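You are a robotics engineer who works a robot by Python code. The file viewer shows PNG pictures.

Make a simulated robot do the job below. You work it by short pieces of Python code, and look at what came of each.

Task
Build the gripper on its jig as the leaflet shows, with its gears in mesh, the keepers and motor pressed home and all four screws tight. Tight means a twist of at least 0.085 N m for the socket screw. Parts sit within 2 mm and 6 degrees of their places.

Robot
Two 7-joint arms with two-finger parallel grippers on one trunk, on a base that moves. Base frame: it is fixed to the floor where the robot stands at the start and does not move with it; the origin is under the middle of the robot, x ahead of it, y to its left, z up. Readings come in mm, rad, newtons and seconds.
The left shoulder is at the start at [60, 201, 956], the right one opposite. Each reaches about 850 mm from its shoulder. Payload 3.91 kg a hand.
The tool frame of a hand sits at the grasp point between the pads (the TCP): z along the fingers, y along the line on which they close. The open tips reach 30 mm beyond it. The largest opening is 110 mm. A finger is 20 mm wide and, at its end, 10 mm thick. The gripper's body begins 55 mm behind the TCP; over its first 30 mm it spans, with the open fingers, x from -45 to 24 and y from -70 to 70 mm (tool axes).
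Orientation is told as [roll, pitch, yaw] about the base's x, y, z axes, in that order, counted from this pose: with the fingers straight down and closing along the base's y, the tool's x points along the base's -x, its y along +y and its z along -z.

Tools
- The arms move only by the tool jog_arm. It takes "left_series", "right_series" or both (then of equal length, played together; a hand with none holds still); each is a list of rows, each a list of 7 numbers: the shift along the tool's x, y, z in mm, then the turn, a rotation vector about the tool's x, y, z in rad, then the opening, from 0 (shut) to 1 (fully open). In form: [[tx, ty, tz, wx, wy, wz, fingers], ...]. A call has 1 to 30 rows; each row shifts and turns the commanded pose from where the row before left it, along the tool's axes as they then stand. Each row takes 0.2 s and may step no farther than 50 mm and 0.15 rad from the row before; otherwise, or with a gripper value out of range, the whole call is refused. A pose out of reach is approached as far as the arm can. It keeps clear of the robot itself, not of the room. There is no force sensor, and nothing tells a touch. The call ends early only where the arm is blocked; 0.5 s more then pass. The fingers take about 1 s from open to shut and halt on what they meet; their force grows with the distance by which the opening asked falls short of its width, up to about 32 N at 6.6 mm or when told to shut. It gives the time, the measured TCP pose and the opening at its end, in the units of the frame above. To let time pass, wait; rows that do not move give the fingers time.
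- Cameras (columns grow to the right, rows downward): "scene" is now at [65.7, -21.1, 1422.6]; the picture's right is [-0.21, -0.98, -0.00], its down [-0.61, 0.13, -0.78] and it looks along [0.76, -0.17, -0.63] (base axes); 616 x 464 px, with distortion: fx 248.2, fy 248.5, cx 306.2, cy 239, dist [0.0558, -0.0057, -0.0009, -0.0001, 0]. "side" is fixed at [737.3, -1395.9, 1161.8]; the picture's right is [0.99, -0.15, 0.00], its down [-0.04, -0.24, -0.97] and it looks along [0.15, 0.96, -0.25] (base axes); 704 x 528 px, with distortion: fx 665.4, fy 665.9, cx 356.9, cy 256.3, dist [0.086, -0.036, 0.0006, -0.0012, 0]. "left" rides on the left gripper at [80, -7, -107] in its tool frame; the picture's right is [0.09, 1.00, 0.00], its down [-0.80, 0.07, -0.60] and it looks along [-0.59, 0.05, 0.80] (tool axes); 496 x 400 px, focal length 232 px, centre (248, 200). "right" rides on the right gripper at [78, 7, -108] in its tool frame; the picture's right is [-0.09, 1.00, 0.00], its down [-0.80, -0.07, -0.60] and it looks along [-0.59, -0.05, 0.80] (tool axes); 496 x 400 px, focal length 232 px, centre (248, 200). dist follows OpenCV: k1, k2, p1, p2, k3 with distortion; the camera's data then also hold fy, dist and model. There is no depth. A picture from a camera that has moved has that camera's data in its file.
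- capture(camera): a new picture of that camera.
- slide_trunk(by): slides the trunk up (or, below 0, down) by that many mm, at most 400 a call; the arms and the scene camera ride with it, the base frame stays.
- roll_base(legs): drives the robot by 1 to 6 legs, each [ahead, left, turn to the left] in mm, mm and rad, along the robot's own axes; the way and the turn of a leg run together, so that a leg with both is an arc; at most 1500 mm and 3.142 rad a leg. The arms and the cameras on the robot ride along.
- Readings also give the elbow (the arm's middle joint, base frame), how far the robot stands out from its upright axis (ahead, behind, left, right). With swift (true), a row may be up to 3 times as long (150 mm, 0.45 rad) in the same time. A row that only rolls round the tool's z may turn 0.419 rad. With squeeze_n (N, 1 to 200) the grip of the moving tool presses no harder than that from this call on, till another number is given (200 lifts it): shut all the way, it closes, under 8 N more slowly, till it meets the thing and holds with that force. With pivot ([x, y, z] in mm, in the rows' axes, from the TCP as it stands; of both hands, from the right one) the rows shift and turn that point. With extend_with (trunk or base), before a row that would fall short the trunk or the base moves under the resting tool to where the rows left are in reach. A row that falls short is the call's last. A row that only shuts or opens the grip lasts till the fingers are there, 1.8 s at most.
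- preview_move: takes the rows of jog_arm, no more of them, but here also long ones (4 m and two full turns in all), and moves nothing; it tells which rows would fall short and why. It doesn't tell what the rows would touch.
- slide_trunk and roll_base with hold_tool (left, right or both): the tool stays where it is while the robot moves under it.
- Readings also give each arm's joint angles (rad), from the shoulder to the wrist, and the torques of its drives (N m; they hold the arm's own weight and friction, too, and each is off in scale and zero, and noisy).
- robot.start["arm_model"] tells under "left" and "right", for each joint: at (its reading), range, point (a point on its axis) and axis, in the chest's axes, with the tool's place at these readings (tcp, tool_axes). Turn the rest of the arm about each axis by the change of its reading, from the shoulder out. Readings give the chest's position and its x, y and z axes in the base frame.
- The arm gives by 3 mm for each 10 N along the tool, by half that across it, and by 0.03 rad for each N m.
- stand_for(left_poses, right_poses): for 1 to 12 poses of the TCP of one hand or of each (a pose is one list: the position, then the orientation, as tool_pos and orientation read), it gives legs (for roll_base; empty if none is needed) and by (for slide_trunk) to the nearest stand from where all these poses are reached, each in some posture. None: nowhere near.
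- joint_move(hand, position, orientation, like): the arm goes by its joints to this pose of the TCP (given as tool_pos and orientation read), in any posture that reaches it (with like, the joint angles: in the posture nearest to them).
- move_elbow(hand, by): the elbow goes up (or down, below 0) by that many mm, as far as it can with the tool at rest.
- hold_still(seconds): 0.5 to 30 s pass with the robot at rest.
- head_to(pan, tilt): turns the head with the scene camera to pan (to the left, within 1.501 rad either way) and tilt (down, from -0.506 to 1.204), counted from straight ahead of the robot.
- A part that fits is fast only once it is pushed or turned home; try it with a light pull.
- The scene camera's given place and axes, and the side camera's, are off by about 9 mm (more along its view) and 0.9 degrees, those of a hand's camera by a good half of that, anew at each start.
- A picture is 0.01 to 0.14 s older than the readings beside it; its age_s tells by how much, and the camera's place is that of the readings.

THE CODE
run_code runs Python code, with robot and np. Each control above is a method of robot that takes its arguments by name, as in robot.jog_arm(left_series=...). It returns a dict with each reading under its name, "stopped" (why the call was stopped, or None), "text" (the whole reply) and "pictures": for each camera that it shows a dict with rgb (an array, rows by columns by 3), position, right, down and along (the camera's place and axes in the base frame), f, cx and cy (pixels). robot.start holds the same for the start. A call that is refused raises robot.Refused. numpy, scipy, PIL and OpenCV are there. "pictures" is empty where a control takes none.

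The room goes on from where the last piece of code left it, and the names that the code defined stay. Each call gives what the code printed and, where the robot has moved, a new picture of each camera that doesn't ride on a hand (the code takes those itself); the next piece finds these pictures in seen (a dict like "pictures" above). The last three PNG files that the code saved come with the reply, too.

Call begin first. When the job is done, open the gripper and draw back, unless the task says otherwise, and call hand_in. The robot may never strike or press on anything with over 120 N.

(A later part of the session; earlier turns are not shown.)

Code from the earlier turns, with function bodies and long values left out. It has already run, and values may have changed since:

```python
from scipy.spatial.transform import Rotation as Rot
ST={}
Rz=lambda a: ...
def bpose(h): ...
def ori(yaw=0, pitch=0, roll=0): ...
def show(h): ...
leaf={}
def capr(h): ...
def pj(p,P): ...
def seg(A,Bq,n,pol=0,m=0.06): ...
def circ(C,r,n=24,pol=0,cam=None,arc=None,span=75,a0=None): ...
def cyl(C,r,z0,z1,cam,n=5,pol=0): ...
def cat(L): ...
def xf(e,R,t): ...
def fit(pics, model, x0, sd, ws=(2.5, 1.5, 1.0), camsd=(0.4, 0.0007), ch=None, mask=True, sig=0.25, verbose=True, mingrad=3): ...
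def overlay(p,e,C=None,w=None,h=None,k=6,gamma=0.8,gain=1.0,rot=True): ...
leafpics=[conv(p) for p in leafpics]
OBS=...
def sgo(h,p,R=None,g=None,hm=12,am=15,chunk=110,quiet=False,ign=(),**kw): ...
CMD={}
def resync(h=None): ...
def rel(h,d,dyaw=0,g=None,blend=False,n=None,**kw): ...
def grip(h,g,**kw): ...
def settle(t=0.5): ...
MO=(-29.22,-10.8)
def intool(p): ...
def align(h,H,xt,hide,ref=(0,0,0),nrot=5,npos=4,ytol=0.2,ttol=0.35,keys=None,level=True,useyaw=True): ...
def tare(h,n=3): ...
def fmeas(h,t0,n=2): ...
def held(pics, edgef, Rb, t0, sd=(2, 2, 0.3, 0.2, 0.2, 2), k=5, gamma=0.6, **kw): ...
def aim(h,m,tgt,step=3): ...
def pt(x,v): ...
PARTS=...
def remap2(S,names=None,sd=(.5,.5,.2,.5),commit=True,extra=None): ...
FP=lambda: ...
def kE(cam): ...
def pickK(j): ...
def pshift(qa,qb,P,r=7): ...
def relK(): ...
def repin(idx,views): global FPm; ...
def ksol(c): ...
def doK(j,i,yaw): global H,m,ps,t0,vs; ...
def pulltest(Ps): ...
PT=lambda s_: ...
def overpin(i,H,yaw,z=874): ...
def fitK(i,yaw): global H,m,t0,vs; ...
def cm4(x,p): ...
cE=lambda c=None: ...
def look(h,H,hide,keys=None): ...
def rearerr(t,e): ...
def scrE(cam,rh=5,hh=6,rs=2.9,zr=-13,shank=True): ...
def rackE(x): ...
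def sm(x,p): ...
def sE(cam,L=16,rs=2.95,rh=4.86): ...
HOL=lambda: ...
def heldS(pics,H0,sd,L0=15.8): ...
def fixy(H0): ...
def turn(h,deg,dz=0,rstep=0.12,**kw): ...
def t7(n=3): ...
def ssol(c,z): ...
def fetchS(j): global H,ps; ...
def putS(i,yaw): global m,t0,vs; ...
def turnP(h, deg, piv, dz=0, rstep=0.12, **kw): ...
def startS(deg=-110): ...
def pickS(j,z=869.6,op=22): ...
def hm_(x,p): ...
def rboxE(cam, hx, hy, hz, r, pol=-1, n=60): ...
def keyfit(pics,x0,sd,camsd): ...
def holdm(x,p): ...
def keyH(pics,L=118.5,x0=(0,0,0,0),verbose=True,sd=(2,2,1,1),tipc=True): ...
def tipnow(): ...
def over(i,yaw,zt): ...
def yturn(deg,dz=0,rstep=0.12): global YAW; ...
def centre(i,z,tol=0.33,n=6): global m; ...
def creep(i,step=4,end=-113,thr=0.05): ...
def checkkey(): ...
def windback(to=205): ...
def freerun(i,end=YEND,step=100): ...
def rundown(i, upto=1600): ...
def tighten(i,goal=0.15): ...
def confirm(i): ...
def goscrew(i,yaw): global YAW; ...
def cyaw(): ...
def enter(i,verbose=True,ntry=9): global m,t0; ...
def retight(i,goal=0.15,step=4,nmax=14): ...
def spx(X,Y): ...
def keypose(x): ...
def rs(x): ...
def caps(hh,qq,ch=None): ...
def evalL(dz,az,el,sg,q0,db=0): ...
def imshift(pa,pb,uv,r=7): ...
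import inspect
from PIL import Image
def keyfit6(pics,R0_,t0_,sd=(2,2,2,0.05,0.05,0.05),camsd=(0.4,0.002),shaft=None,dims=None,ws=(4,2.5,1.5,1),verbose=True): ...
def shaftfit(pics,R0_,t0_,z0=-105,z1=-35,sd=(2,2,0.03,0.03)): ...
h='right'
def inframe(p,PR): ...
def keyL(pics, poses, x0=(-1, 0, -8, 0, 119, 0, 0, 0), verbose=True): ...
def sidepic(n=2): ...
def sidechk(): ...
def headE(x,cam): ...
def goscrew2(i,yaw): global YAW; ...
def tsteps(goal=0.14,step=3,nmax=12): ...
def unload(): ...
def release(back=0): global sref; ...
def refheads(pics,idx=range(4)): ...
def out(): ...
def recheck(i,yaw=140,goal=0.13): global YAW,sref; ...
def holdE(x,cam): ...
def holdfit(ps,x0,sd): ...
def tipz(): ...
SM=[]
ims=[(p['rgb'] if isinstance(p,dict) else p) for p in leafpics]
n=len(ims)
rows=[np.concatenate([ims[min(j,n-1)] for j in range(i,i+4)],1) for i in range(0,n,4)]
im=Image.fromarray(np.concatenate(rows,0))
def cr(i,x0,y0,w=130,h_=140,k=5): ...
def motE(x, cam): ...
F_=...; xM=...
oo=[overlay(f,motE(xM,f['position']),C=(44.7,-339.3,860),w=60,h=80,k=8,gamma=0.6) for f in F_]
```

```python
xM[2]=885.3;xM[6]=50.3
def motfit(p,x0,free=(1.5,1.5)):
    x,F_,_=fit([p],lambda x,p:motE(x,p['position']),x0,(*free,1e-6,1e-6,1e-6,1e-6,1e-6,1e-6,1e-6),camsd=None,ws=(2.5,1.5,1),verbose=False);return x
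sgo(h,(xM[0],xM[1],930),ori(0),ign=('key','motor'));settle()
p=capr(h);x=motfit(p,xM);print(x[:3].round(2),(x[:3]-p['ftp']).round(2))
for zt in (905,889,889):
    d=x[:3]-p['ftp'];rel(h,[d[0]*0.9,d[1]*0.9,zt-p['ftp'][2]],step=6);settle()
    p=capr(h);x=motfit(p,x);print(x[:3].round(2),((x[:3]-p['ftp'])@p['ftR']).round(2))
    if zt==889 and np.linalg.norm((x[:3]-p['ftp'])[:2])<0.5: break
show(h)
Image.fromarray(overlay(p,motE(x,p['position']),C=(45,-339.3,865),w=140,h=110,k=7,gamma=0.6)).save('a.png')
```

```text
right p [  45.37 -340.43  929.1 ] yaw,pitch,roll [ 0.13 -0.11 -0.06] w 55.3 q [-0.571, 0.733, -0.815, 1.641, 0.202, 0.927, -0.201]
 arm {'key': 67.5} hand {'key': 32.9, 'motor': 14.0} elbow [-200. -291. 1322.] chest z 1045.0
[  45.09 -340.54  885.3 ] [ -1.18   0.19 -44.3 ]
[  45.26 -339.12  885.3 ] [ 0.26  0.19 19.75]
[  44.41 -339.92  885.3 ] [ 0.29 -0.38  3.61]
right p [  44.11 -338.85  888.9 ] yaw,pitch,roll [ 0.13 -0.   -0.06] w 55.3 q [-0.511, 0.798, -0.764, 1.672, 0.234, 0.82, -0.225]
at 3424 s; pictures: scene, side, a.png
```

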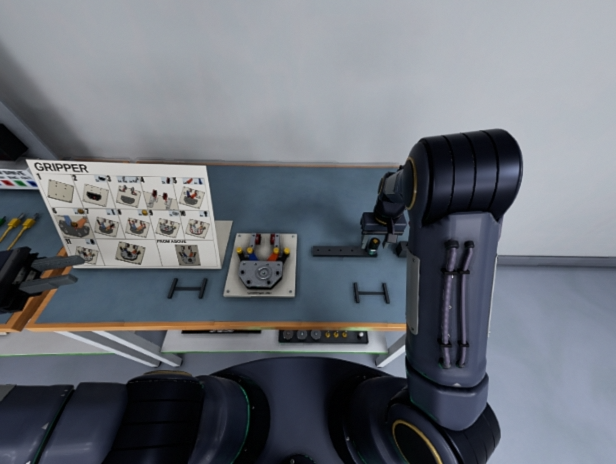

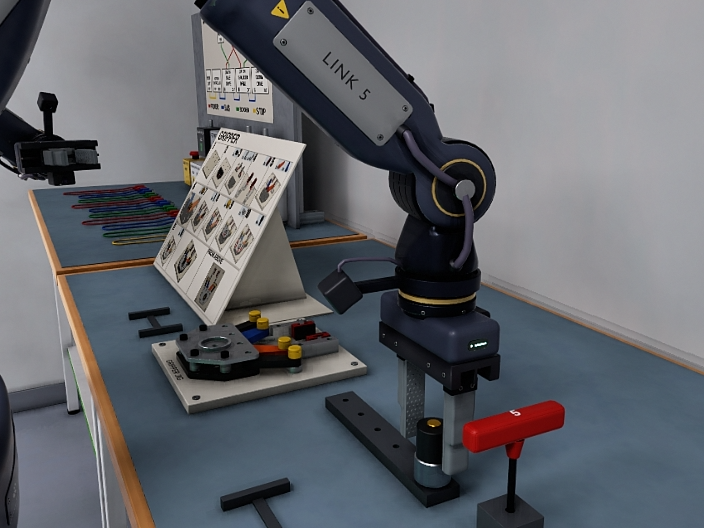

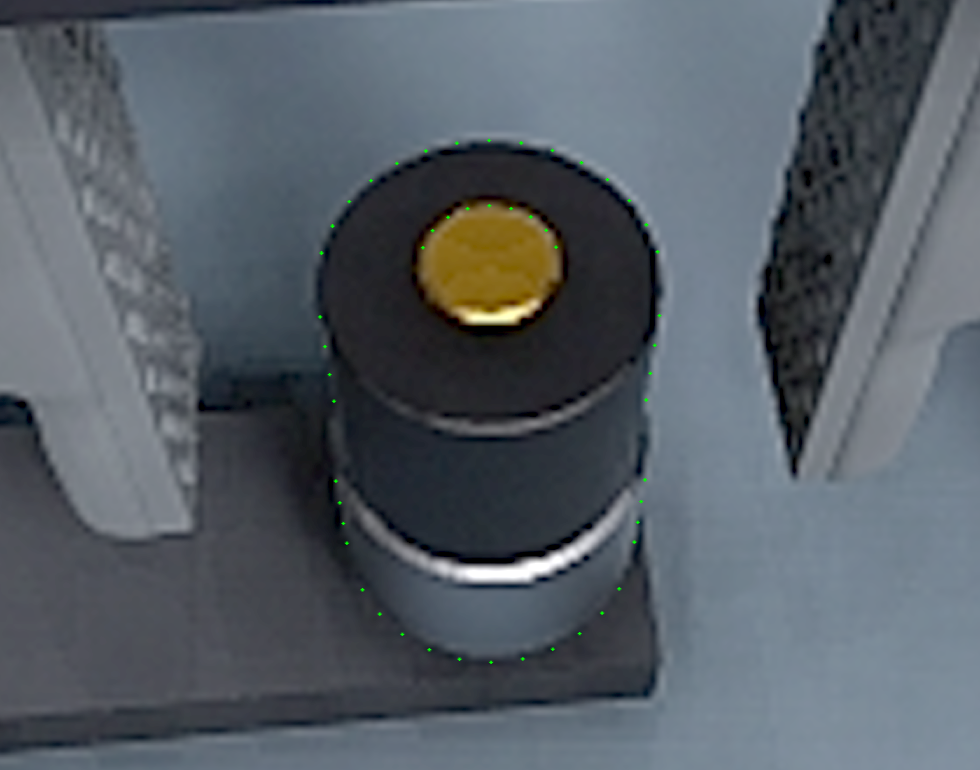

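```python
pPre=p;xPre=x.copy();sPre=sidepic(2)
print(grip(h,33/110));settle()
print(grip(h,0,squeeze_n=200));settle();settle()
pG=capr(h);xg=motfit(pG,xPre);print(ST['right_width'],((xg[:3]-pG['ftp'])@pG['ftR']).round(2))
t0=tare(h,1)
for dz in (3,5,10,22):
    rel(h,[0,0,dz],step=4);print(fmeas(h,t0,1).round(1),ST['right_width'])
pU=capr(h);print(imshift(pG,pU,pj(pG,xg[:3]+[0,0,2])))
s=sidepic(3);PU=bpose(h)
Image.fromarray(s['rgb'][360:500,380:500].astype(np.uint8)).resize((960,1120),Image.BICUBIC).save('b.png')
Image.fromarray(overlay(pU,None,C=PU[0]+[0,0,-25],w=140,h=110,k=7,gamma=0.6)).save('a.png')
```

```text
33.7
28.9
29.0 [-1.09 -0.08  4.74]
[ 0.5 -0.  -1.1] 29.0
[ 0.6  0.1 -1.2] 29.0
[ 0.2 -0.  -0.3] 29.0
[-0.  -0.  -0.3] 29.0
[0.01 0.  ]
at 3433 s; pictures: scene, side, b.png, a.png
```

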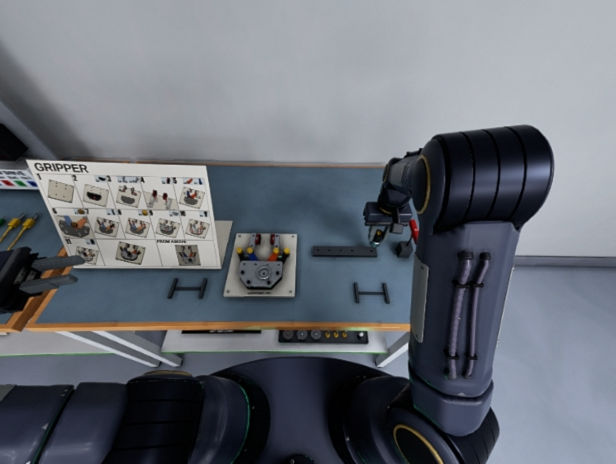

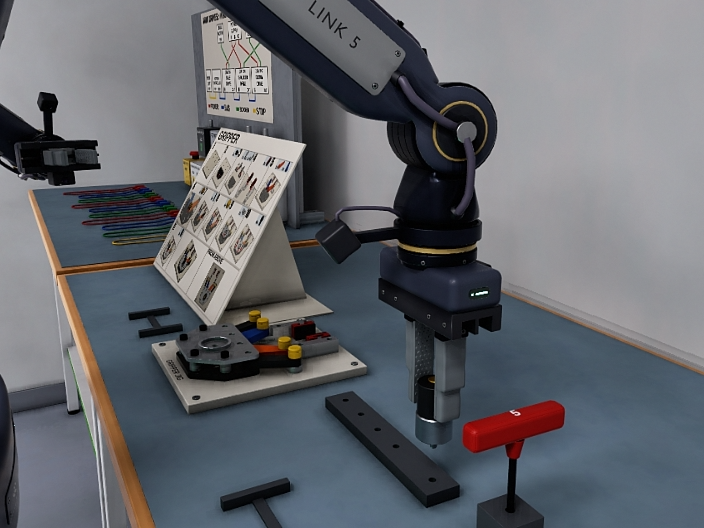

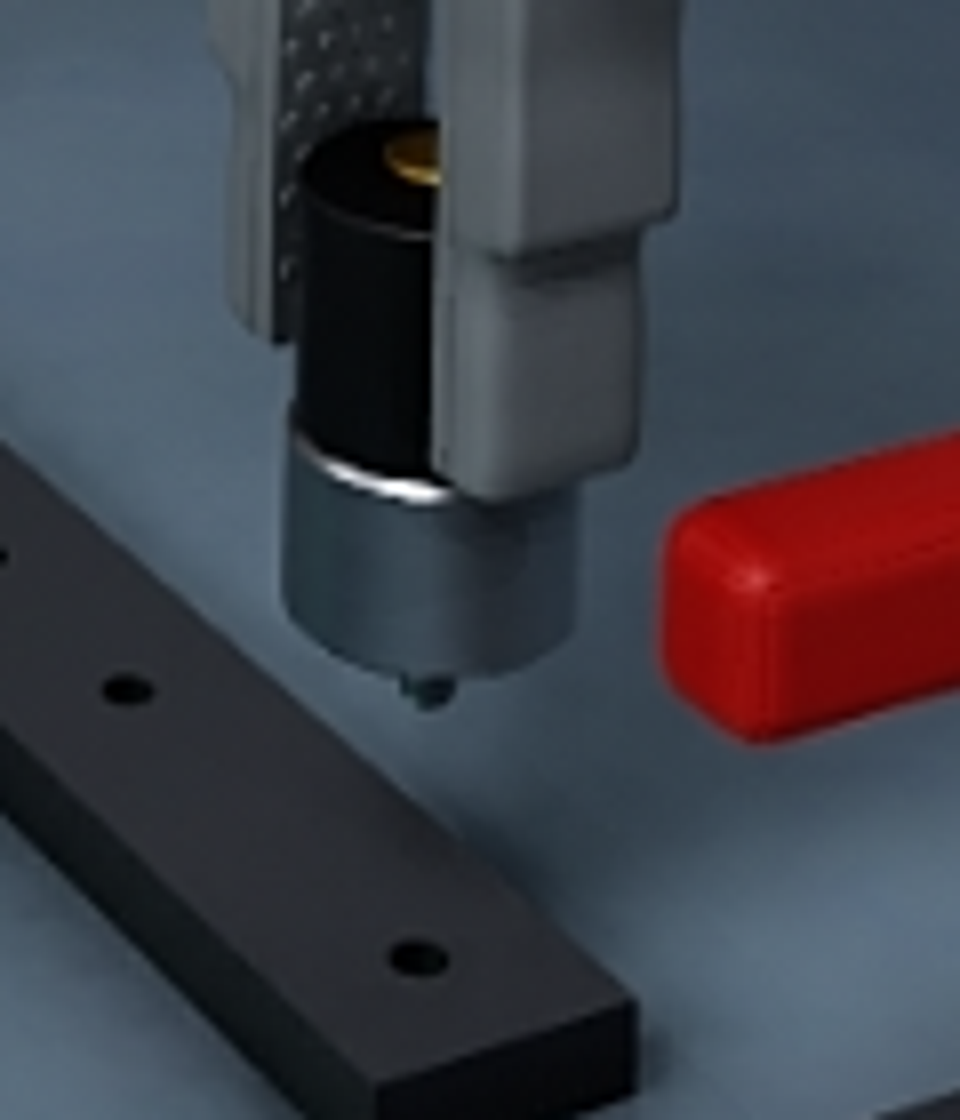

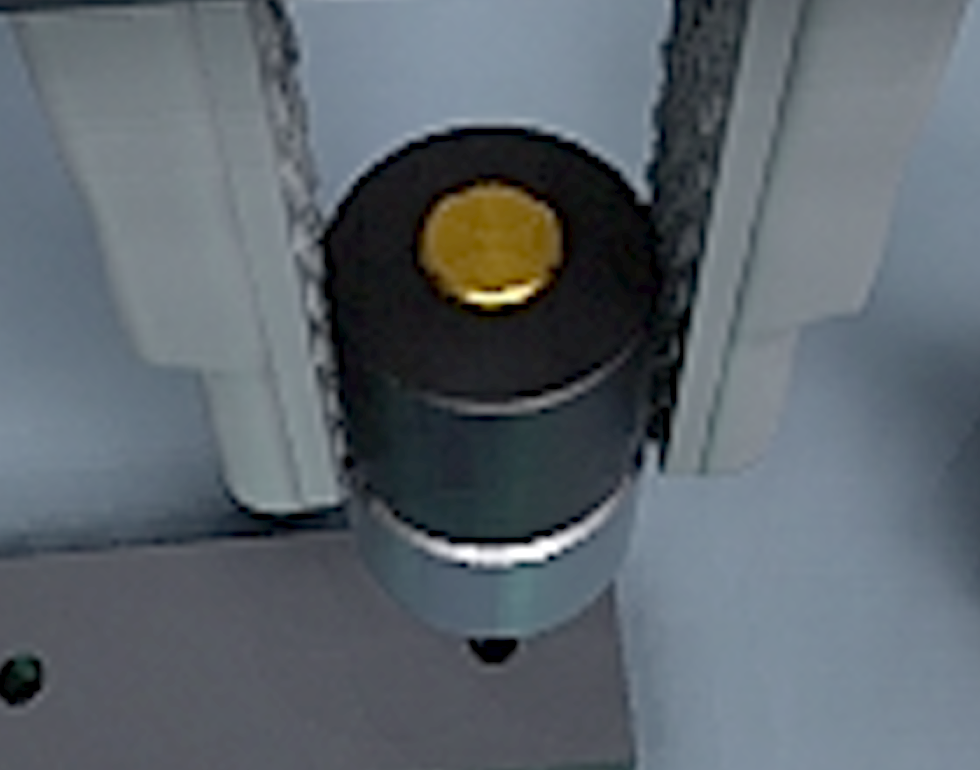

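```python
def motE2(x,cam,sides=True):
    # origin: centre of the black top; x: r black,h black,r silver,h total,r gold,h gold
    L=[circ([0,0,-0.4],x[0],13,1,cam,'far',55),circ([0,0,x[5]],x[4],9,-1,cam,'far',75),
       circ([0,0,-x[3]+0.3],x[2],11,0,cam,'near',50),cyl([0,0],x[2],-x[3]+2,-x[1]-4,cam,4,0)]
    if sides: L.append(cyl([0,0],x[0],-x[1]*0.55,-2,cam,4,1))
    return cat(L)
def rackE(x,cam):
    # x: a,b of motor hole, half width, end offset, pitch a/b of the holes, yaw
    c=np.array([x[0],x[1],832.]);R=Rz(np.radians(x[5]));cm=(cam-c)@R
    L=[circ([0,x[4]+x[6]*k,0],3.3,10,1,cm) for k in range(4)]
    L+=[seg([-x[2],25,0],[-x[2],150,0],8,0,0),seg([x[2],25,0],[x[2],150,0],8,0,0)]
    return xf(cat(L),R,c)
ps=SM+[pPre,pU]
oo=[overlay(f,rackE([45,-339.5,18,18,52,0,34],f['position']),C=(45,-270,832),w=160,h=120,k=4,gamma=0.6) for f in (SM[0],SM[3],pU)]
Image.fromarray(np.concatenate(oo,1)).save('a.png')
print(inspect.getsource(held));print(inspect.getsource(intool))
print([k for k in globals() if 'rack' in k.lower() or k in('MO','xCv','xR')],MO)
```

```text
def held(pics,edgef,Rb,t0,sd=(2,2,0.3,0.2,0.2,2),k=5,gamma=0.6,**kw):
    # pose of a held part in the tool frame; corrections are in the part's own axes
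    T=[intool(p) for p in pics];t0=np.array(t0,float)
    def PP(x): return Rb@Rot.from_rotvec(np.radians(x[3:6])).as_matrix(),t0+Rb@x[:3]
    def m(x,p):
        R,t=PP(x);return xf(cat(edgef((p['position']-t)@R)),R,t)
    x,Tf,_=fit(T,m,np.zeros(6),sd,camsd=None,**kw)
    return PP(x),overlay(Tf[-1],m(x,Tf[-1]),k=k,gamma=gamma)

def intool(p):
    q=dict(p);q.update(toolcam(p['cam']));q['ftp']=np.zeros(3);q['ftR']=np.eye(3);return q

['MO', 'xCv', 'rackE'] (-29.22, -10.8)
at 3433 s; pictures: a.png
```

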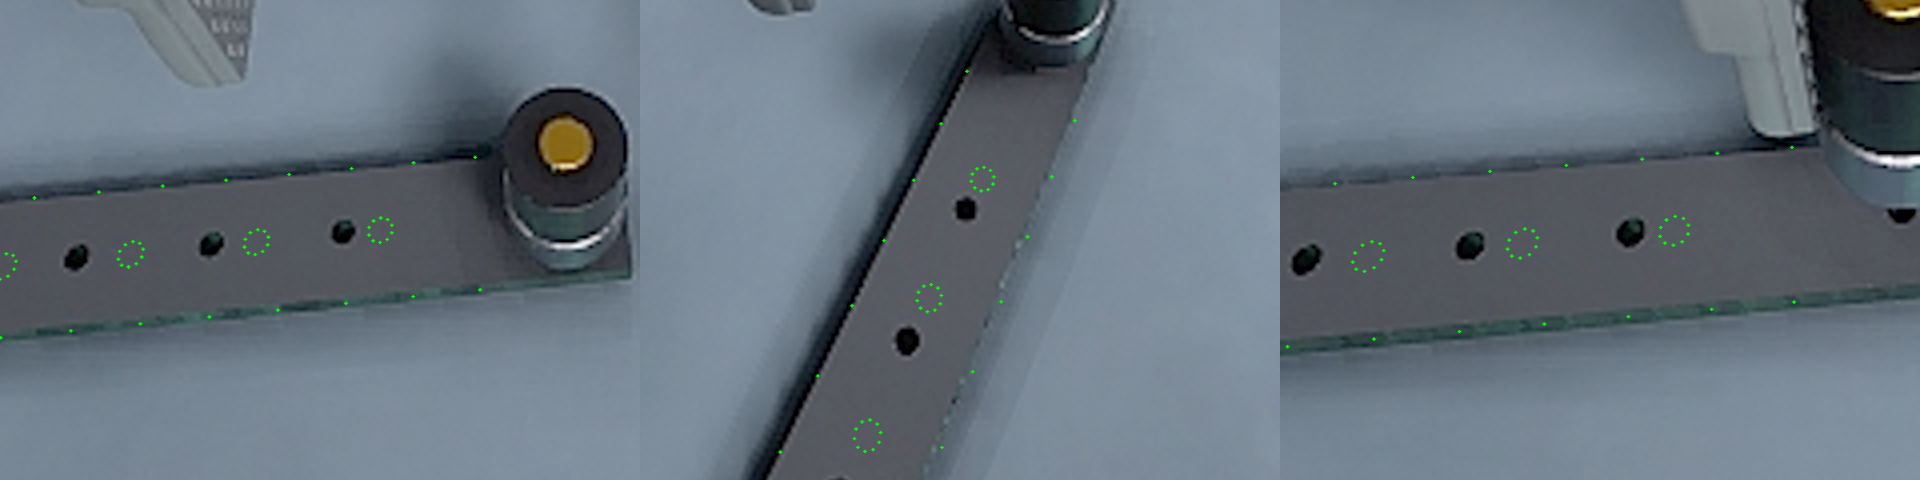

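```python
def both(x,p):
    cam=p['position'];R=Rot.from_rotvec([x[3],x[4],0]).as_matrix();t=np.array(x[:3])
    return cat([xf(motE2(x[5:11],(cam-t)@R),R,t),rackE([x[11],x[12],x[13],0,x[14],x[15],x[16]],cam)])
x0=[45,-339.5,885.3,0,0,14.8,31,15.95,50,5.9,2, 45,-339.5,17.5,62,0,36]
sd=[2,2,2,0.01,0.01,.3,1e-6,.3,2,.3,1, 2,1e-6,1,2,1,1]
xB,F_,D=fit(SM+[pPre],both,x0,sd,camsd=(0.7,0.0015),ws=(3,2,1.2,1))
print(D.round(4))
oo=[overlay(f,both(xB,f),C=(45,-310,850),w=110,h=110,k=4,gamma=0.6) for f in F_[1:]]
Image.fromarray(np.concatenate(oo,1)).save('a.png')
DM=xB[5:11]
f=F_[-1];print('pre-grasp in tool',((xB[:3]-f['ftp'])@f['ftR']).round(2),(f['ftR'].T@Rot.from_rotvec([xB[3],xB[4],0]).as_matrix()[:,2]).round(4))
Rb=ori(0).T
Hm,o=held([pG,pU],lambda c:[motE2(DM,c,False)],Rb,[0,0,3.8],sd=(2,2,0.5,0.2,1.0,1e-6),k=8)
print(Hm[0].round(4),Hm[1].round(2),'bottom',(Hm[1]+Hm[0]@[0,0,-DM[3]]).round(2))
Image.fromarray(o).save('b.png')
```

```text
fit n 461 med 0.102 inl 0.89 
 x [  45.39 -339.73  883.99    0.     -0.     14.86   31.     16.04   49.22    5.86    2.11   45.36 -339.5    17.06   61.83    0.02   36.08] 
 sd [0.34 0.31 0.28 0.   0.   0.05 0.   0.06 0.34 0.08 0.23 0.33 0.   0.05 0.32 0.06 0.06]
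[[-0.126 -0.419  0.086 -0.     0.    -0.   ]
 [-0.421 -0.013 -0.042 -0.     0.     0.001]
 [ 0.767 -0.251 -0.166  0.    -0.    -0.   ]
 [-0.375  0.401  0.224  0.     0.     0.   ]
 [ 0.064  0.33   0.107 -0.     0.    -0.001]]
pre-grasp in tool [-0.63 -0.53  5.02] [ 0.002 -0.002 -1.   ]
fit n 66 med 0.088 inl 0.95 
 x [ 0.97 -0.07 -1.1   0.09 -0.05  0.  ] 
 sd [0.28 0.05 0.33 0.11 0.23 0.  ]
[[-1.     0.     0.001]
 [-0.     1.    -0.002]
 [-0.001 -0.002 -1.   ]] [-0.97 -0.07  4.9 ] bottom [-1.02  0.01 54.13]
at 3433 s; pictures: a.png, b.png
```

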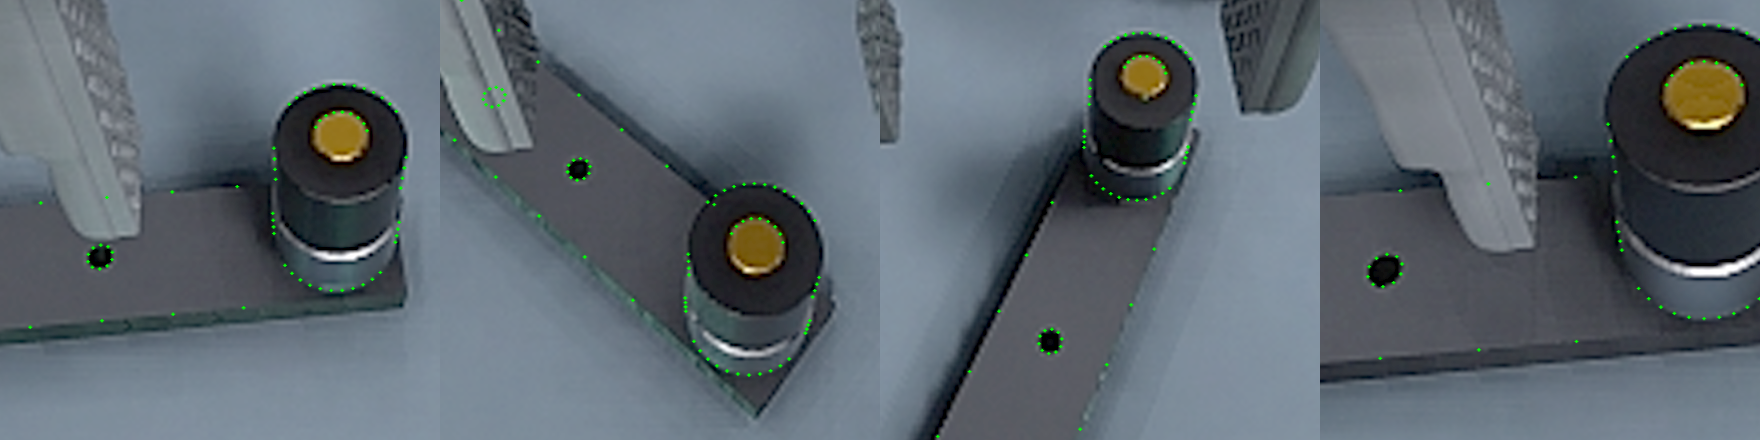

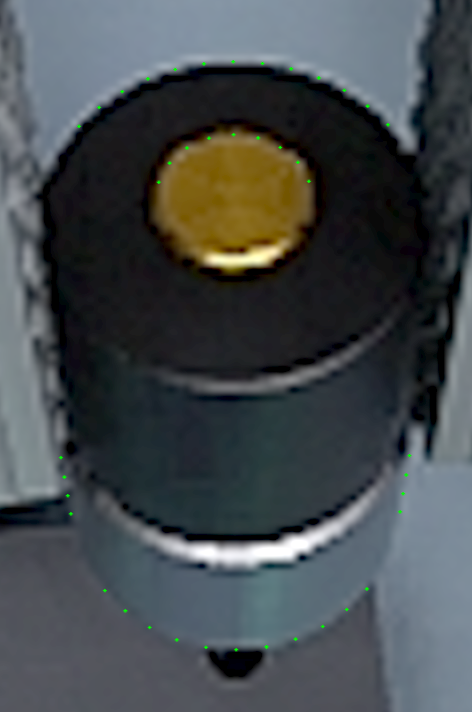

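```python
HM=(Hm[0],np.array([-1.0,0.0,54.5]))
hideM=[np.array([[r*np.cos(a),r*np.sin(a),z] for a in np.linspace(0,2*np.pi,12,endpoint=False) for z in (z0,z1)]) for r,z0,z1 in[(17.5,-1,53),(4.5,-11,0)]]
del OBS['motor']
resync(h)
sgo(h,(44,-335,960),ori(0),quiet=True)
sgo(h,(0,-150,965),ori(0),quiet=True)
qs=[]
for P_,y_ in [((-5,-11,950),0),((-54,38,950),90),((-54,-60,950),-70)]:
    sgo(h,P_,ori(y_),quiet=True);settle();qs.append(look(h,HM,hideM,['jig'])[0])
sgo(h,(-54,-11,945),ori(0))
def ringE(x,cam):
    c=np.array([x[0],x[1],858.5])
    return cat([circ(c,x[2],16,1,cam),circ(c+[0,0,x[5]],x[3],22,0,cam,'near',70),circ(c+[0,0,x[5]],x[4],22,0,cam,'far',70)])
c0=pt(PARTS['cov'][0][:4],MO);print(c0)
for f in qs:
    x,_,_=fit([f],lambda x,p:circ([x[0],x[1],858.5],x[2],18,1,p['position']),[c0[0],c0[1],3.55],(1,1,0.3),camsd=None,ws=(2,1.2,1),verbose=False);print(x.round(2))
xh,_,_=fit(qs,lambda x,p:circ([x[0],x[1],858.5],x[2],18,1,p['position']),[c0[0],c0[1],3.55],(1,1,0.3),camsd=(0.1,0.0003),ws=(2,1.2,1),verbose=False);print(xh.round(2))
oo=[overlay(f,ringE([*xh,16.5,19.3,4],f['position']),C=(*xh[:2],858.5),w=66,h=66,k=10,gamma=0.6) for f in qs]
Image.fromarray(np.concatenate(oo,1)).save('a.png')
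print(imshift(pU,capr(h),pj(pG,xg[:3]+[0,0,2])))
```

```text
right p [-52.91 -10.86 945.7 ] yaw,pitch,roll [-0.15  0.11 -0.06] w 29.0 q [-1.218, 0.986, -0.712, 1.539, 0.365, 1.03, 0.482]
 arm {} hand {} elbow [-292. -139. 1312.] chest z 1046.0
[-53.971 -11.142 858.56 ]
[-54.43 -11.12   3.57]
[-54.23 -11.     3.59]
[-54.33 -10.83   3.61]
[-54.33 -10.99   3.59]
[-0.24 -0.03]
at 3453 s; pictures: scene, side, a.png
```

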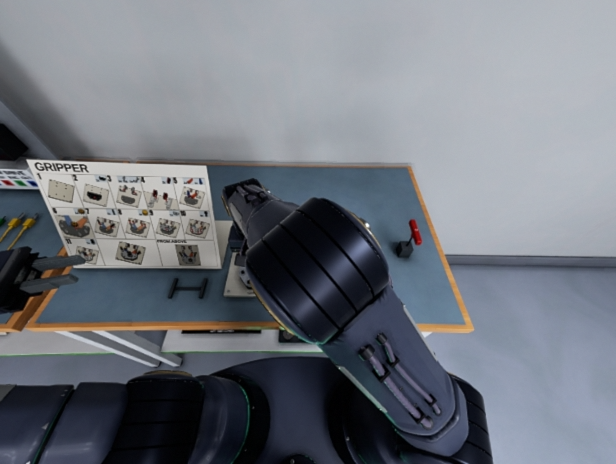

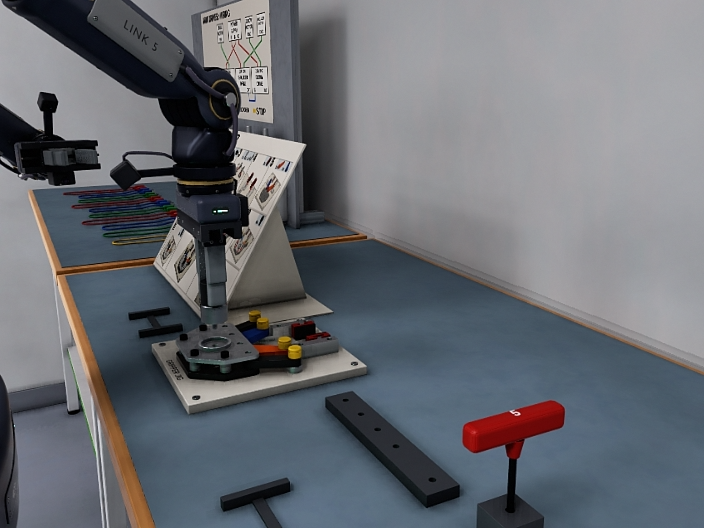

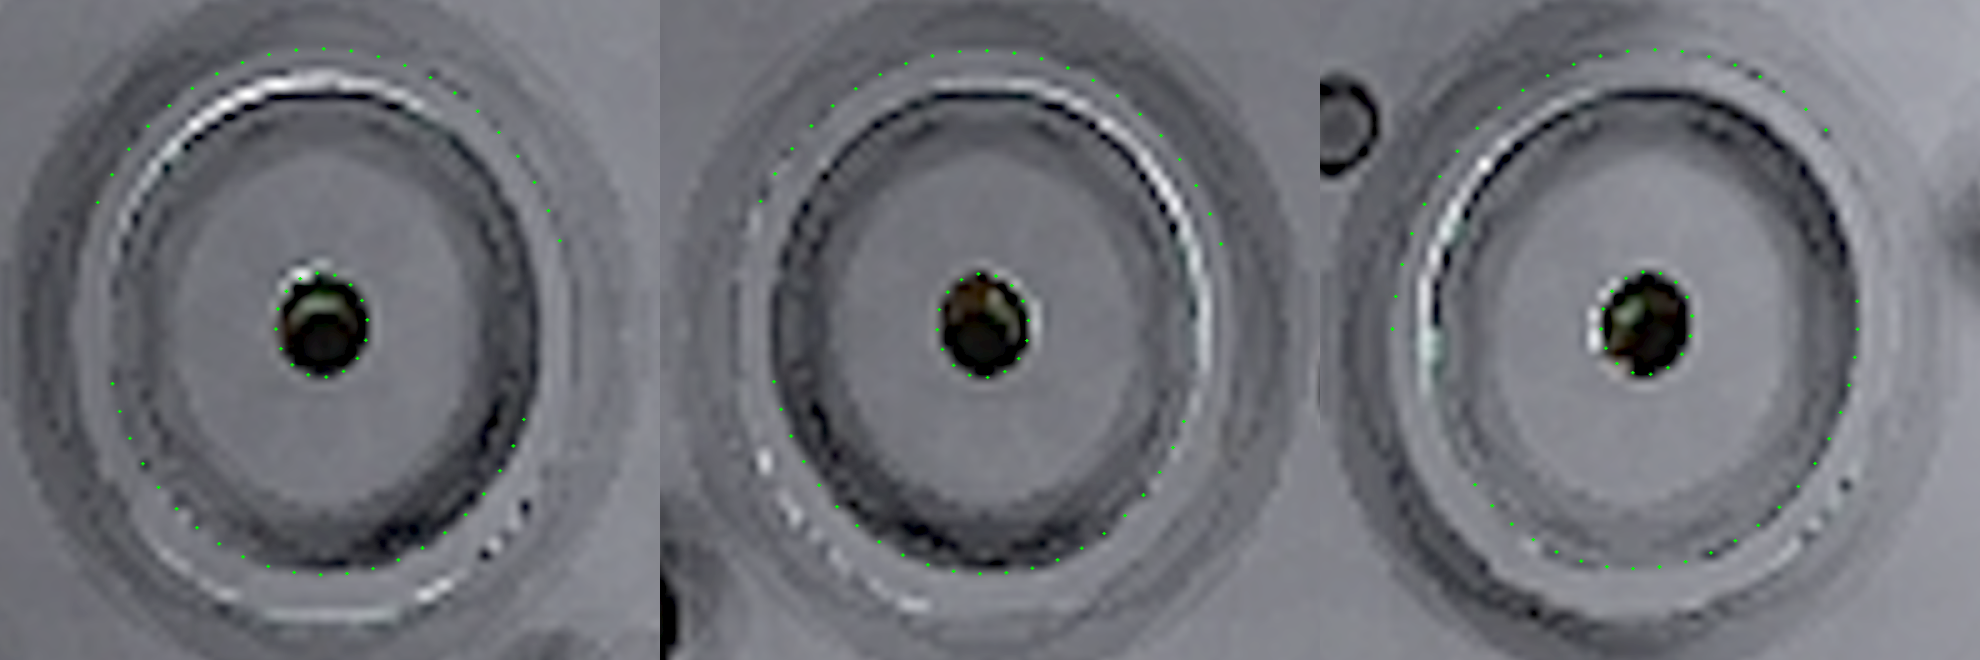

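```python
Gf,gm,xx=remap2(qs,commit=True)
print(pt(PARTS['cov'][0][:4],MO))
TM=np.array([-54.3,-11.0])
sgo(h,(-54,-11,940),ori(90),quiet=True);settle()
Hm2,o=held([capr(h)],lambda c:[motE2(DM,c,False)],Hm[0],Hm[1],sd=(2,2,0.1,0.2,1.0,1e-6),k=8);print(Hm2[1].round(2),(Hm2[1]+Hm2[0]@[0,0,-DM[3]]).round(2))
aim(h,CMD[h][1]@HM[1],[*TM,876]);settle()
q,m,d=align(h,HM,[*TM,872,90],hideM,ref=(0,0,0),useyaw=False,ttol=0.3,npos=3)
show(h)
Image.fromarray(overlay(q,ringE([*TM,3.6,16.5,19.3,4],q['position']),C=(*TM,870),w=110,h=110,k=8,gamma=0.6)).save('a.png')
s=sidepic(3);Image.fromarray(s['rgb'][295:385,160:280].astype(np.uint8)).resize((1200,900),Image.BICUBIC).save('b.png')
```

```text
fR [ 47.14 -38.23 850.47   0.21] change [-0.13  0.05  0.08 -0.3 ]
fL [ 47.07  38.31 850.47  -0.41] change [ 0.05  0.05  0.06 -0.02]
aO [-24.95 -18.12 850.57 -23.93] change [-0.08 -0.34 -0.04  0.1 ]
aB [-24.38  16.88 850.2   24.61] change [ 0.37 -0.41 -0.09 -0.  ]
lR [-25.13 -50.39 850.35 -23.76] change [-0.24 -0.55 -0.04  0.31]
lL [-25.24  49.01 850.3   24.73] change [ 0.31 -0.68  0.03  0.54]
cov [-24.97  -0.59 858.69  -0.81] change [-0.18 -0.33  0.13 -0.96]
[[ 0.11  0.23  0.08 -1.3   0.16 -0.27]
 [-0.15  0.1  -0.12 -0.02 -0.79 -0.35]
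 [-0.04 -0.25 -0.16  0.77 -0.49  0.24]]
[-54.334 -10.982 858.692]
fit n 33 med 0.074 inl 0.91 
 x [-0.01 -0.05 -0.01  0.03  0.11  0.  ] 
 sd [0.11 0.07 0.1  0.14 0.17 0.  ]
[-0.96 -0.12  4.92] [-0.91 -0.01 54.14]
 off [ 0.48 -0.23 -4.6 ] yaw 0 tilt [-0.27  0.1 ] n 395
 mean off [ 0.06  0.06 -0.09] scatter [0.17 0.12 0.17] last [ 0.25  0.24 -0.36] yaw [90.05 -0.26  0.12]
right p [-54.49 -11.8  926.2 ] yaw,pitch,roll [90.09  0.29 -0.  ] w 29.0 q [-0.965, 0.904, -0.316, 1.564, -0.009, 0.932, -0.822]
at 3462 s; pictures: scene, side, a.png, b.png
```

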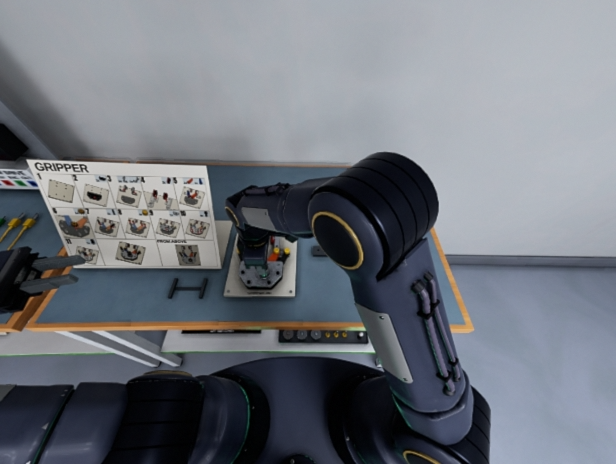

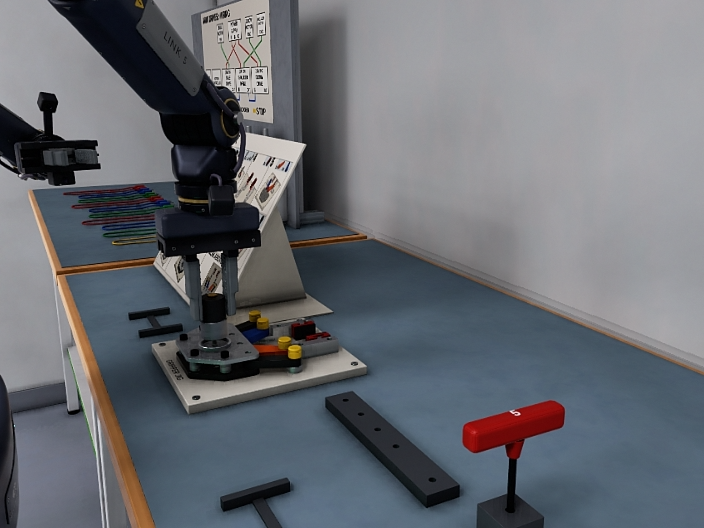

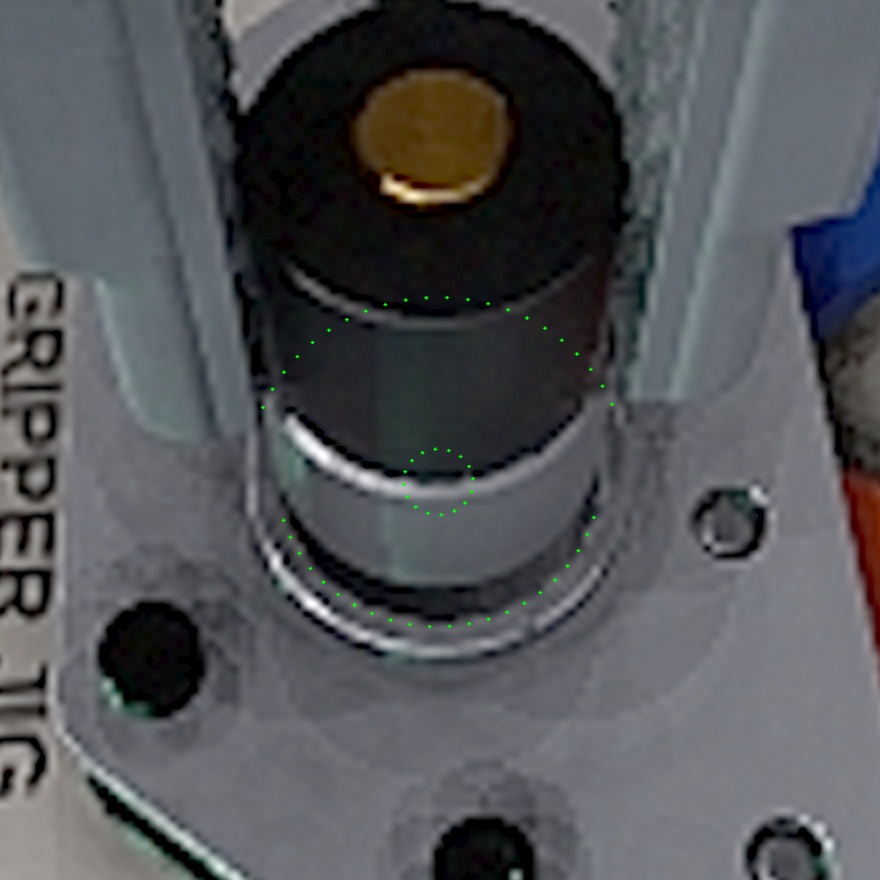

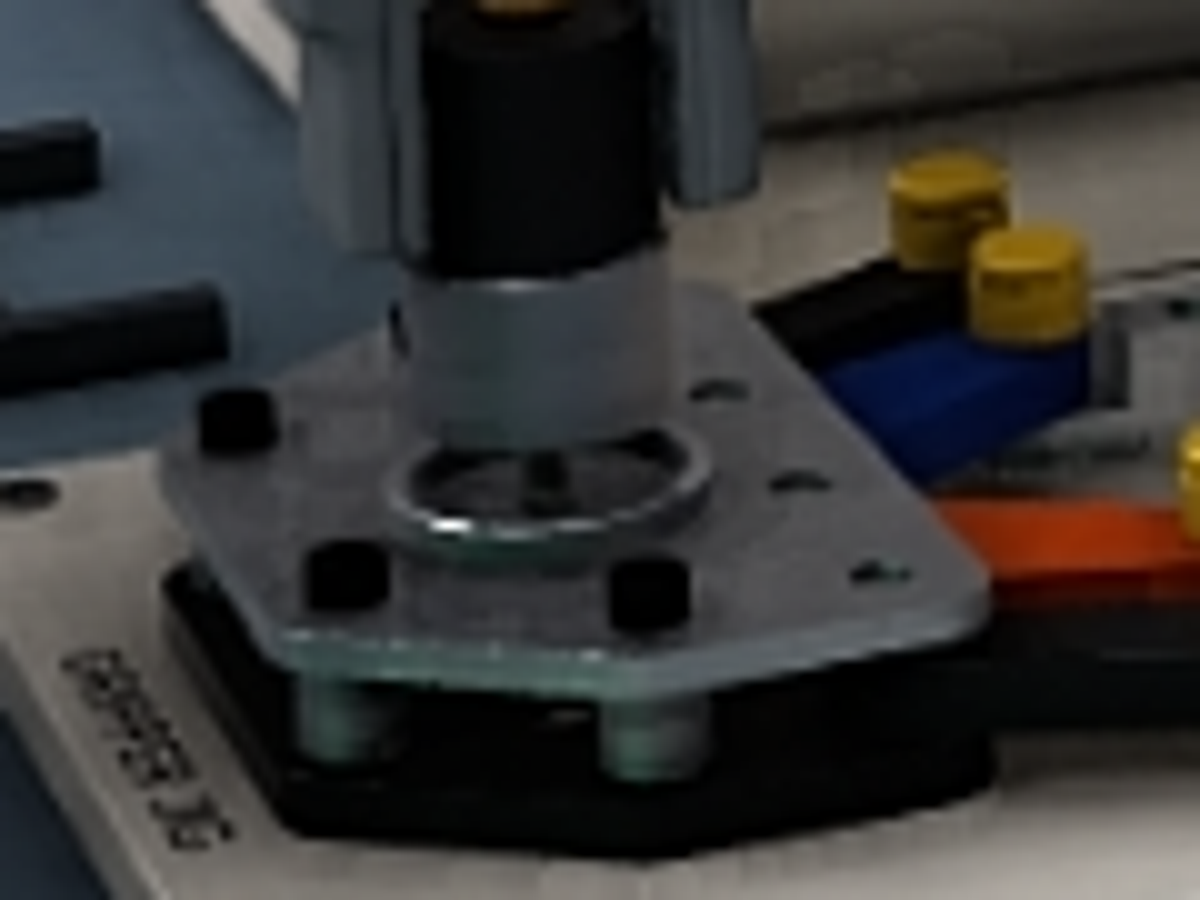

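```python
t0=tare(h,3)
def mnow():
    q,t,e,R=look(h,HM,hideM);return t,e,q
zc=872
for k in range(14):
    zc-=1.2;aim(h,m,[*TM,zc],step=1.5);f_=fmeas(h,t0,1);t,e,q=mnow()
    print('aim',round(zc,1),'bottom',t.round(2),'tilt',e[1:].round(2),'f',f_.round(1))
    if f_[2]>2.5 or np.linalg.norm(f_[:2])>4: break
```

```text
aim 870.8 bottom [-54.59 -11.34 871.19] tilt [-0.26  0.15] f [ 0.1 -0.1  0.1]
aim 869.6 bottom [-54.62 -11.33 869.56] tilt [-0.22  0.14] f [0.1 0.  0.1]
aim 868.4 bottom [-54.68 -11.33 868.35] tilt [-0.23  0.11] f [ 0.2  0.1 -0.2]
aim 867.2 bottom [-54.7  -10.46 867.16] tilt [-0.21  0.13] f [ 0.2  0.  -0.3]
aim 866.0 bottom [-54.74 -10.5  866.  ] tilt [-0.25  0.13] f [ 0.3  0.1 -0.3]
aim 864.8 bottom [-53.88 -10.58 864.81] tilt [-0.26  0.09] f [ 0.3 -0.  -0.1]
aim 863.6 bottom [-54.78 -10.59 863.67] tilt [-0.28  0.08] f [ 0.6  0.1 -0.1]
aim 862.4 bottom [-54.62 -10.68 862.93] tilt [-0.29  0.08] f [1.  0.1 0.8]
aim 861.2 bottom [-54.61 -10.76 861.63] tilt [-0.26  0.05] f [ 0.9 -0.  -0.2]
aim 860.0 bottom [-54.59 -10.81 860.49] tilt [-0.26  0.08] f [0.6 0.  0. ]
aim 858.8 bottom [-54.19 -10.89 859.47] tilt [-0.24  0.07] f [0.8 0.3 1.9]
aim 857.6 bottom [-54.19 -10.89 859.48] tilt [-0.24  0.08] f [ 0.4 -0.3  5.5]
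at 3475 s; pictures: scene, side
```

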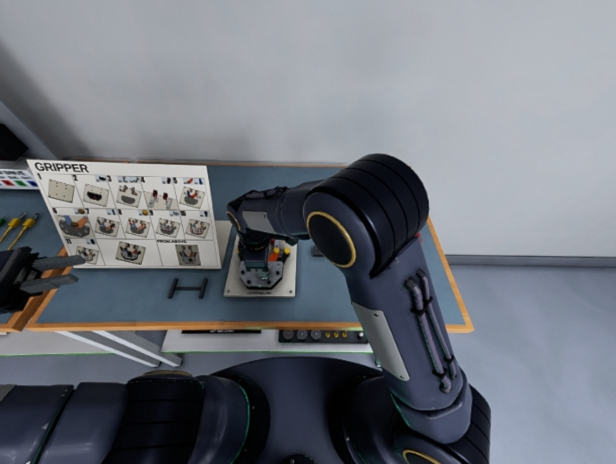

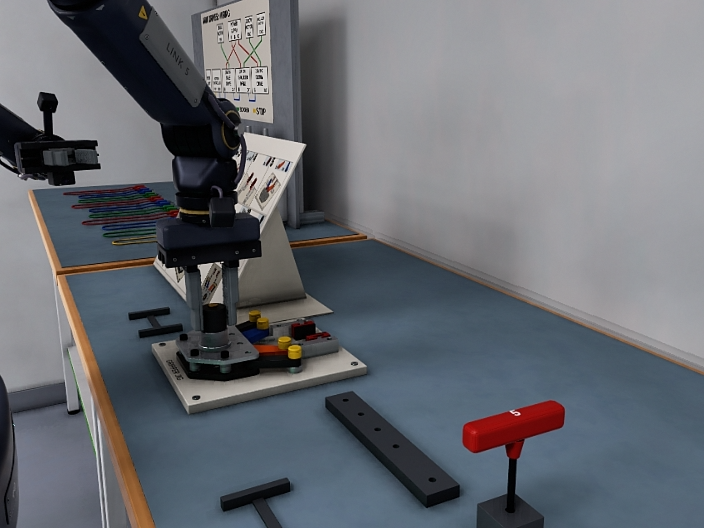

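```python
pP=capr(h);uvm=pj(intool(pP),HM[1]+[0,0,-50.5]);sref=sidepic(2)
for k in range(12):
    rel(h,[0,0,-1.0],step=1.5);f_=fmeas(h,t0,1);t,e,q=mnow()
    print('bottom',t.round(2),'tilt',e[1:].round(2),'f',f_.round(1),'slip',imshift(pP,capr(h),uvm,9),'side',np.abs(sidechk()).max())
    if f_[2]>24: break
```

```text
bottom [-54.19 -10.9  859.47] tilt [-0.24  0.08] f [-0.1 -0.8  8. ] slip [ 0. -0.] side 0.02
bottom [-54.19 -10.9  859.48] tilt [-0.25  0.08] f [-0.5 -1.3 10.6] slip [-0.  0.] side 0.02
bottom [-54.19 -10.89 859.48] tilt [-0.25  0.08] f [-0.7 -1.8 13. ] slip [0. 0.] side 0.03
bottom [-54.18 -10.88 859.48] tilt [-0.24  0.08] f [-0.9 -2.3 15.2] slip [-0.    0.01] side 0.04
bottom [-54.18 -10.87 859.47] tilt [-0.24  0.08] f [-1.2 -2.6 17.5] slip [0.   0.01] side 0.02
bottom [-54.18 -10.87 859.48] tilt [-0.25  0.07] f [-1.4 -3.1 20. ] slip [-0.    0.01] side 0.04
bottom [-54.19 -10.87 859.47] tilt [-0.25  0.07] f [-1.5 -3.4 22.2] slip [-0.    0.02] side 0.03
bottom [-54.17 -10.86 859.47] tilt [-0.26  0.06] f [-1.7 -4.  24.7] slip [-0.    0.02] side 0.03
at 3483 s; pictures: scene, side
```

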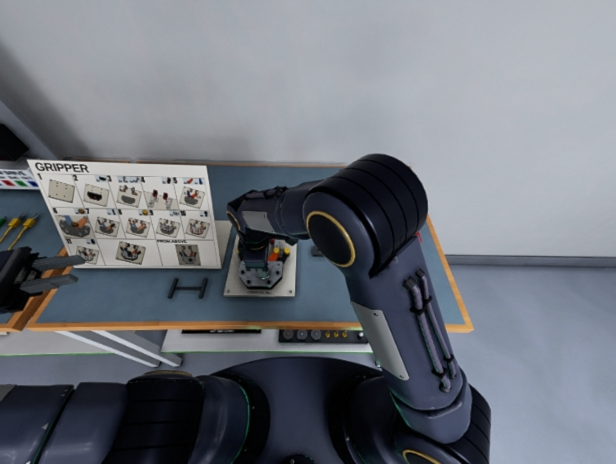

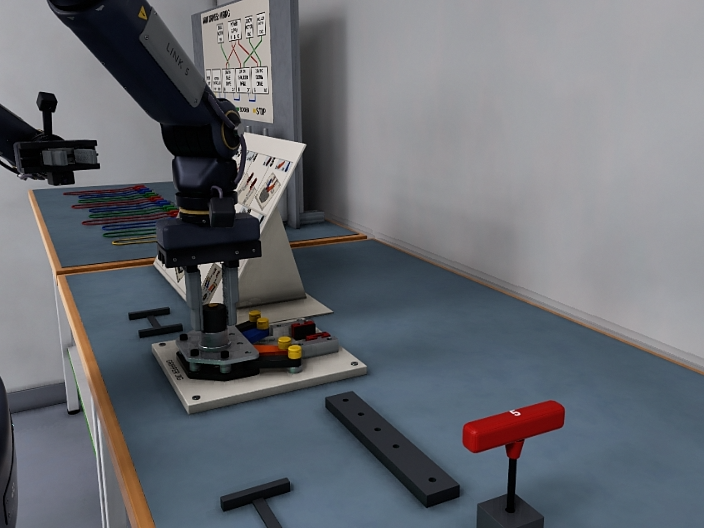

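```python
rel(h,[0,0,7.5],step=2);f_=fmeas(h,t0,1);print(f_.round(1),mnow()[0].round(2))
up=0
for k in range(9):
    rel(h,[0,0,0.7],step=1);up+=0.7;f_=fmeas(h,t0,1);t,e,q=mnow();s=sidechk()
    print('bottom',t.round(2),'f',f_.round(1),'slip',imshift(pP,capr(h),uvm,9),'side dv',s[:,1])
    if -s[:,1].min()>0.15 or f_[2]<-7 or t[2]>860.6: break
```

```text
[ 0.2 -0.3  5.2] [-54.19 -10.86 859.48]
bottom [-54.19 -10.86 859.48] f [0.7 0.2 3.3] slip [0.01 0.03] side dv [-0.03 -0.01  0.   -0.01 -0.02]
bottom [-54.19 -10.86 859.48] f [0.8 0.4 3.1] slip [0.   0.02] side dv [-0.03 -0.02 -0.   -0.   -0.02]
bottom [-54.19 -10.87 859.48] f [0.8 0.5 0.7] slip [0.01 0.03] side dv [-0.03  0.    0.01  0.01 -0.  ]
bottom [-54.19 -10.87 859.47] f [0.5 0.5 0.1] slip [0.   0.02] side dv [-0.03  0.    0.02  0.01 -0.  ]
bottom [-54.19 -10.87 859.47] f [ 0.6  0.6 -2.5] slip [0.01 0.02] side dv [-0.02 -0.01 -0.01 -0.01 -0.01]
bottom [-54.21 -10.9  859.6 ] f [ 0.9  0.7 -5.7] slip [0.   0.02] side dv [-0.13 -0.07 -0.06 -0.   -0.14]
bottom [-54.24 -10.93 859.82] f [ 0.8  0.3 -5.7] slip [0.01 0.02] side dv [-0.4  -0.16 -0.41 -0.   -0.41]
at 3490 s; pictures: scene, side
```

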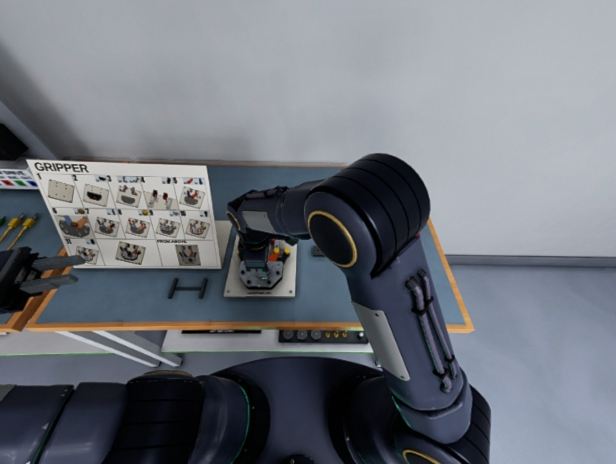

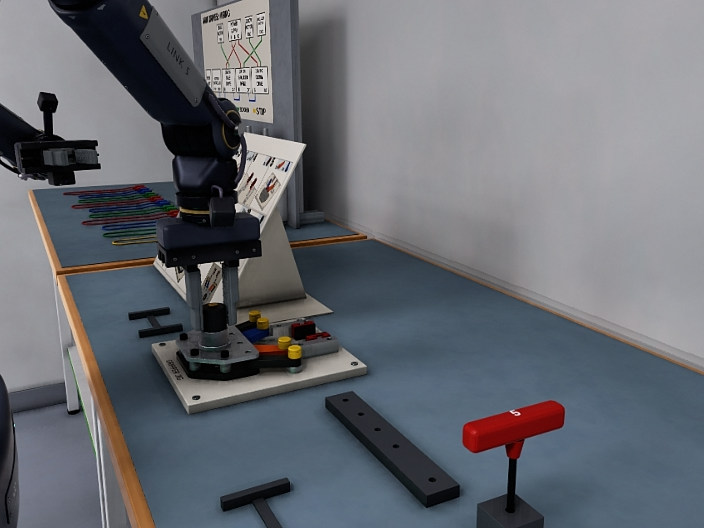

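```python
for k in range(8):
    rel(h,[0,0,-1.0],step=1);f_=fmeas(h,t0,1);t,e,q=mnow();s=sidechk()
    print('bottom',t.round(2),'f',f_.round(1),'side dv',s[:,1])
    if f_[2]>6: break
rel(h,[0,0,(f_[2]-1)/2.5],step=1);print(fmeas(h,t0,1).round(1))
print(grip(h,60/110));settle()
rel(h,[0,0,60],step=10);settle()
print(sidechk().tolist())
resync(h)
SF=[]
for P_,y_ in [((-20,0,1000),0),((50,0,985),0),((-30,55,990),90),((20,40,990),90),((-30,-55,990),-70),((-60,0,1000),160)]:
    sgo(h,P_,ori(y_),g=1.0,quiet=True);settle();SF.append(capr(h))
sgo(h,(-30,-60,1010),ori(60))
Gf,gm,xx=remap2(SF,commit=False)
oo=[overlay(f,None,C=(-10,0,850),w=240,h=190,k=4,gamma=0.7) for f in Gf]
Image.fromarray(np.concatenate([np.concatenate(oo[:2],1),np.concatenate(oo[2:4],1)],0)).save('a.png')
Image.fromarray(np.concatenate(oo[4:6],1)).save('b.png')
```

```text
bottom [-54.18 -10.88 859.51] f [ 0.3  0.4 -4.7] side dv [-0.07 -0.02 -0.03  0.03 -0.06]
bottom [-54.18 -10.88 859.47] f [ 0.2  0.  -3.2] side dv [-0.01  0.    0.03  0.01 -0.01]
bottom [-54.19 -10.88 859.47] f [ 0.3 -0.2  0. ] side dv [ 0.01 -0.01  0.03  0.01  0.01]
bottom [-54.19 -10.89 859.48] f [0.3 0.1 3.1] side dv [ 0.01 -0.    0.03  0.01  0.  ]
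bottom [-54.19 -10.89 859.48] f [ 0.  -0.3  6.2] side dv [ 0.01  0.01  0.02  0.   -0.  ]
[0.7 0.5 0.6]
60.1
[[0.02, 0.0], [0.01, 0.01], [0.02, 0.03], [-0.05, 0.01], [-0.0, -0.01]]
Traceback (most recent call last):
  File "code250", line 12, in <module>
    sgo(h,P_,ori(y_),g=1.0,quiet=True);settle();SF.append(capr(h))
    ~~~^^^^^^^^^^^^^^^^^^^^^^^^^^^^^^^
  File "code42", line 12, in sgo
    if e>1 or min(c.values())<am: raise Halt(f'arm {i}/{n} err {e} {c} {q}')
                                  ^^^^^^^^^^^^^^^^^^^^^^^^^^^^^^^^^^^^^^^^^^
Halt: arm 3/3 err 100.16591357680107 {'leaflet': np.float64(218.6), 'leafsup': np.float64(272.8), 'wall': np.float64(516.7), 'panel': np.float64(793.6), 'key': np.float64(329.7), 'foot': np.float64(290.2)} [-1.427  1.817 -2.031  1.726  1.473  1.957  2.952]
at 3521 s; pictures: scene, side
```

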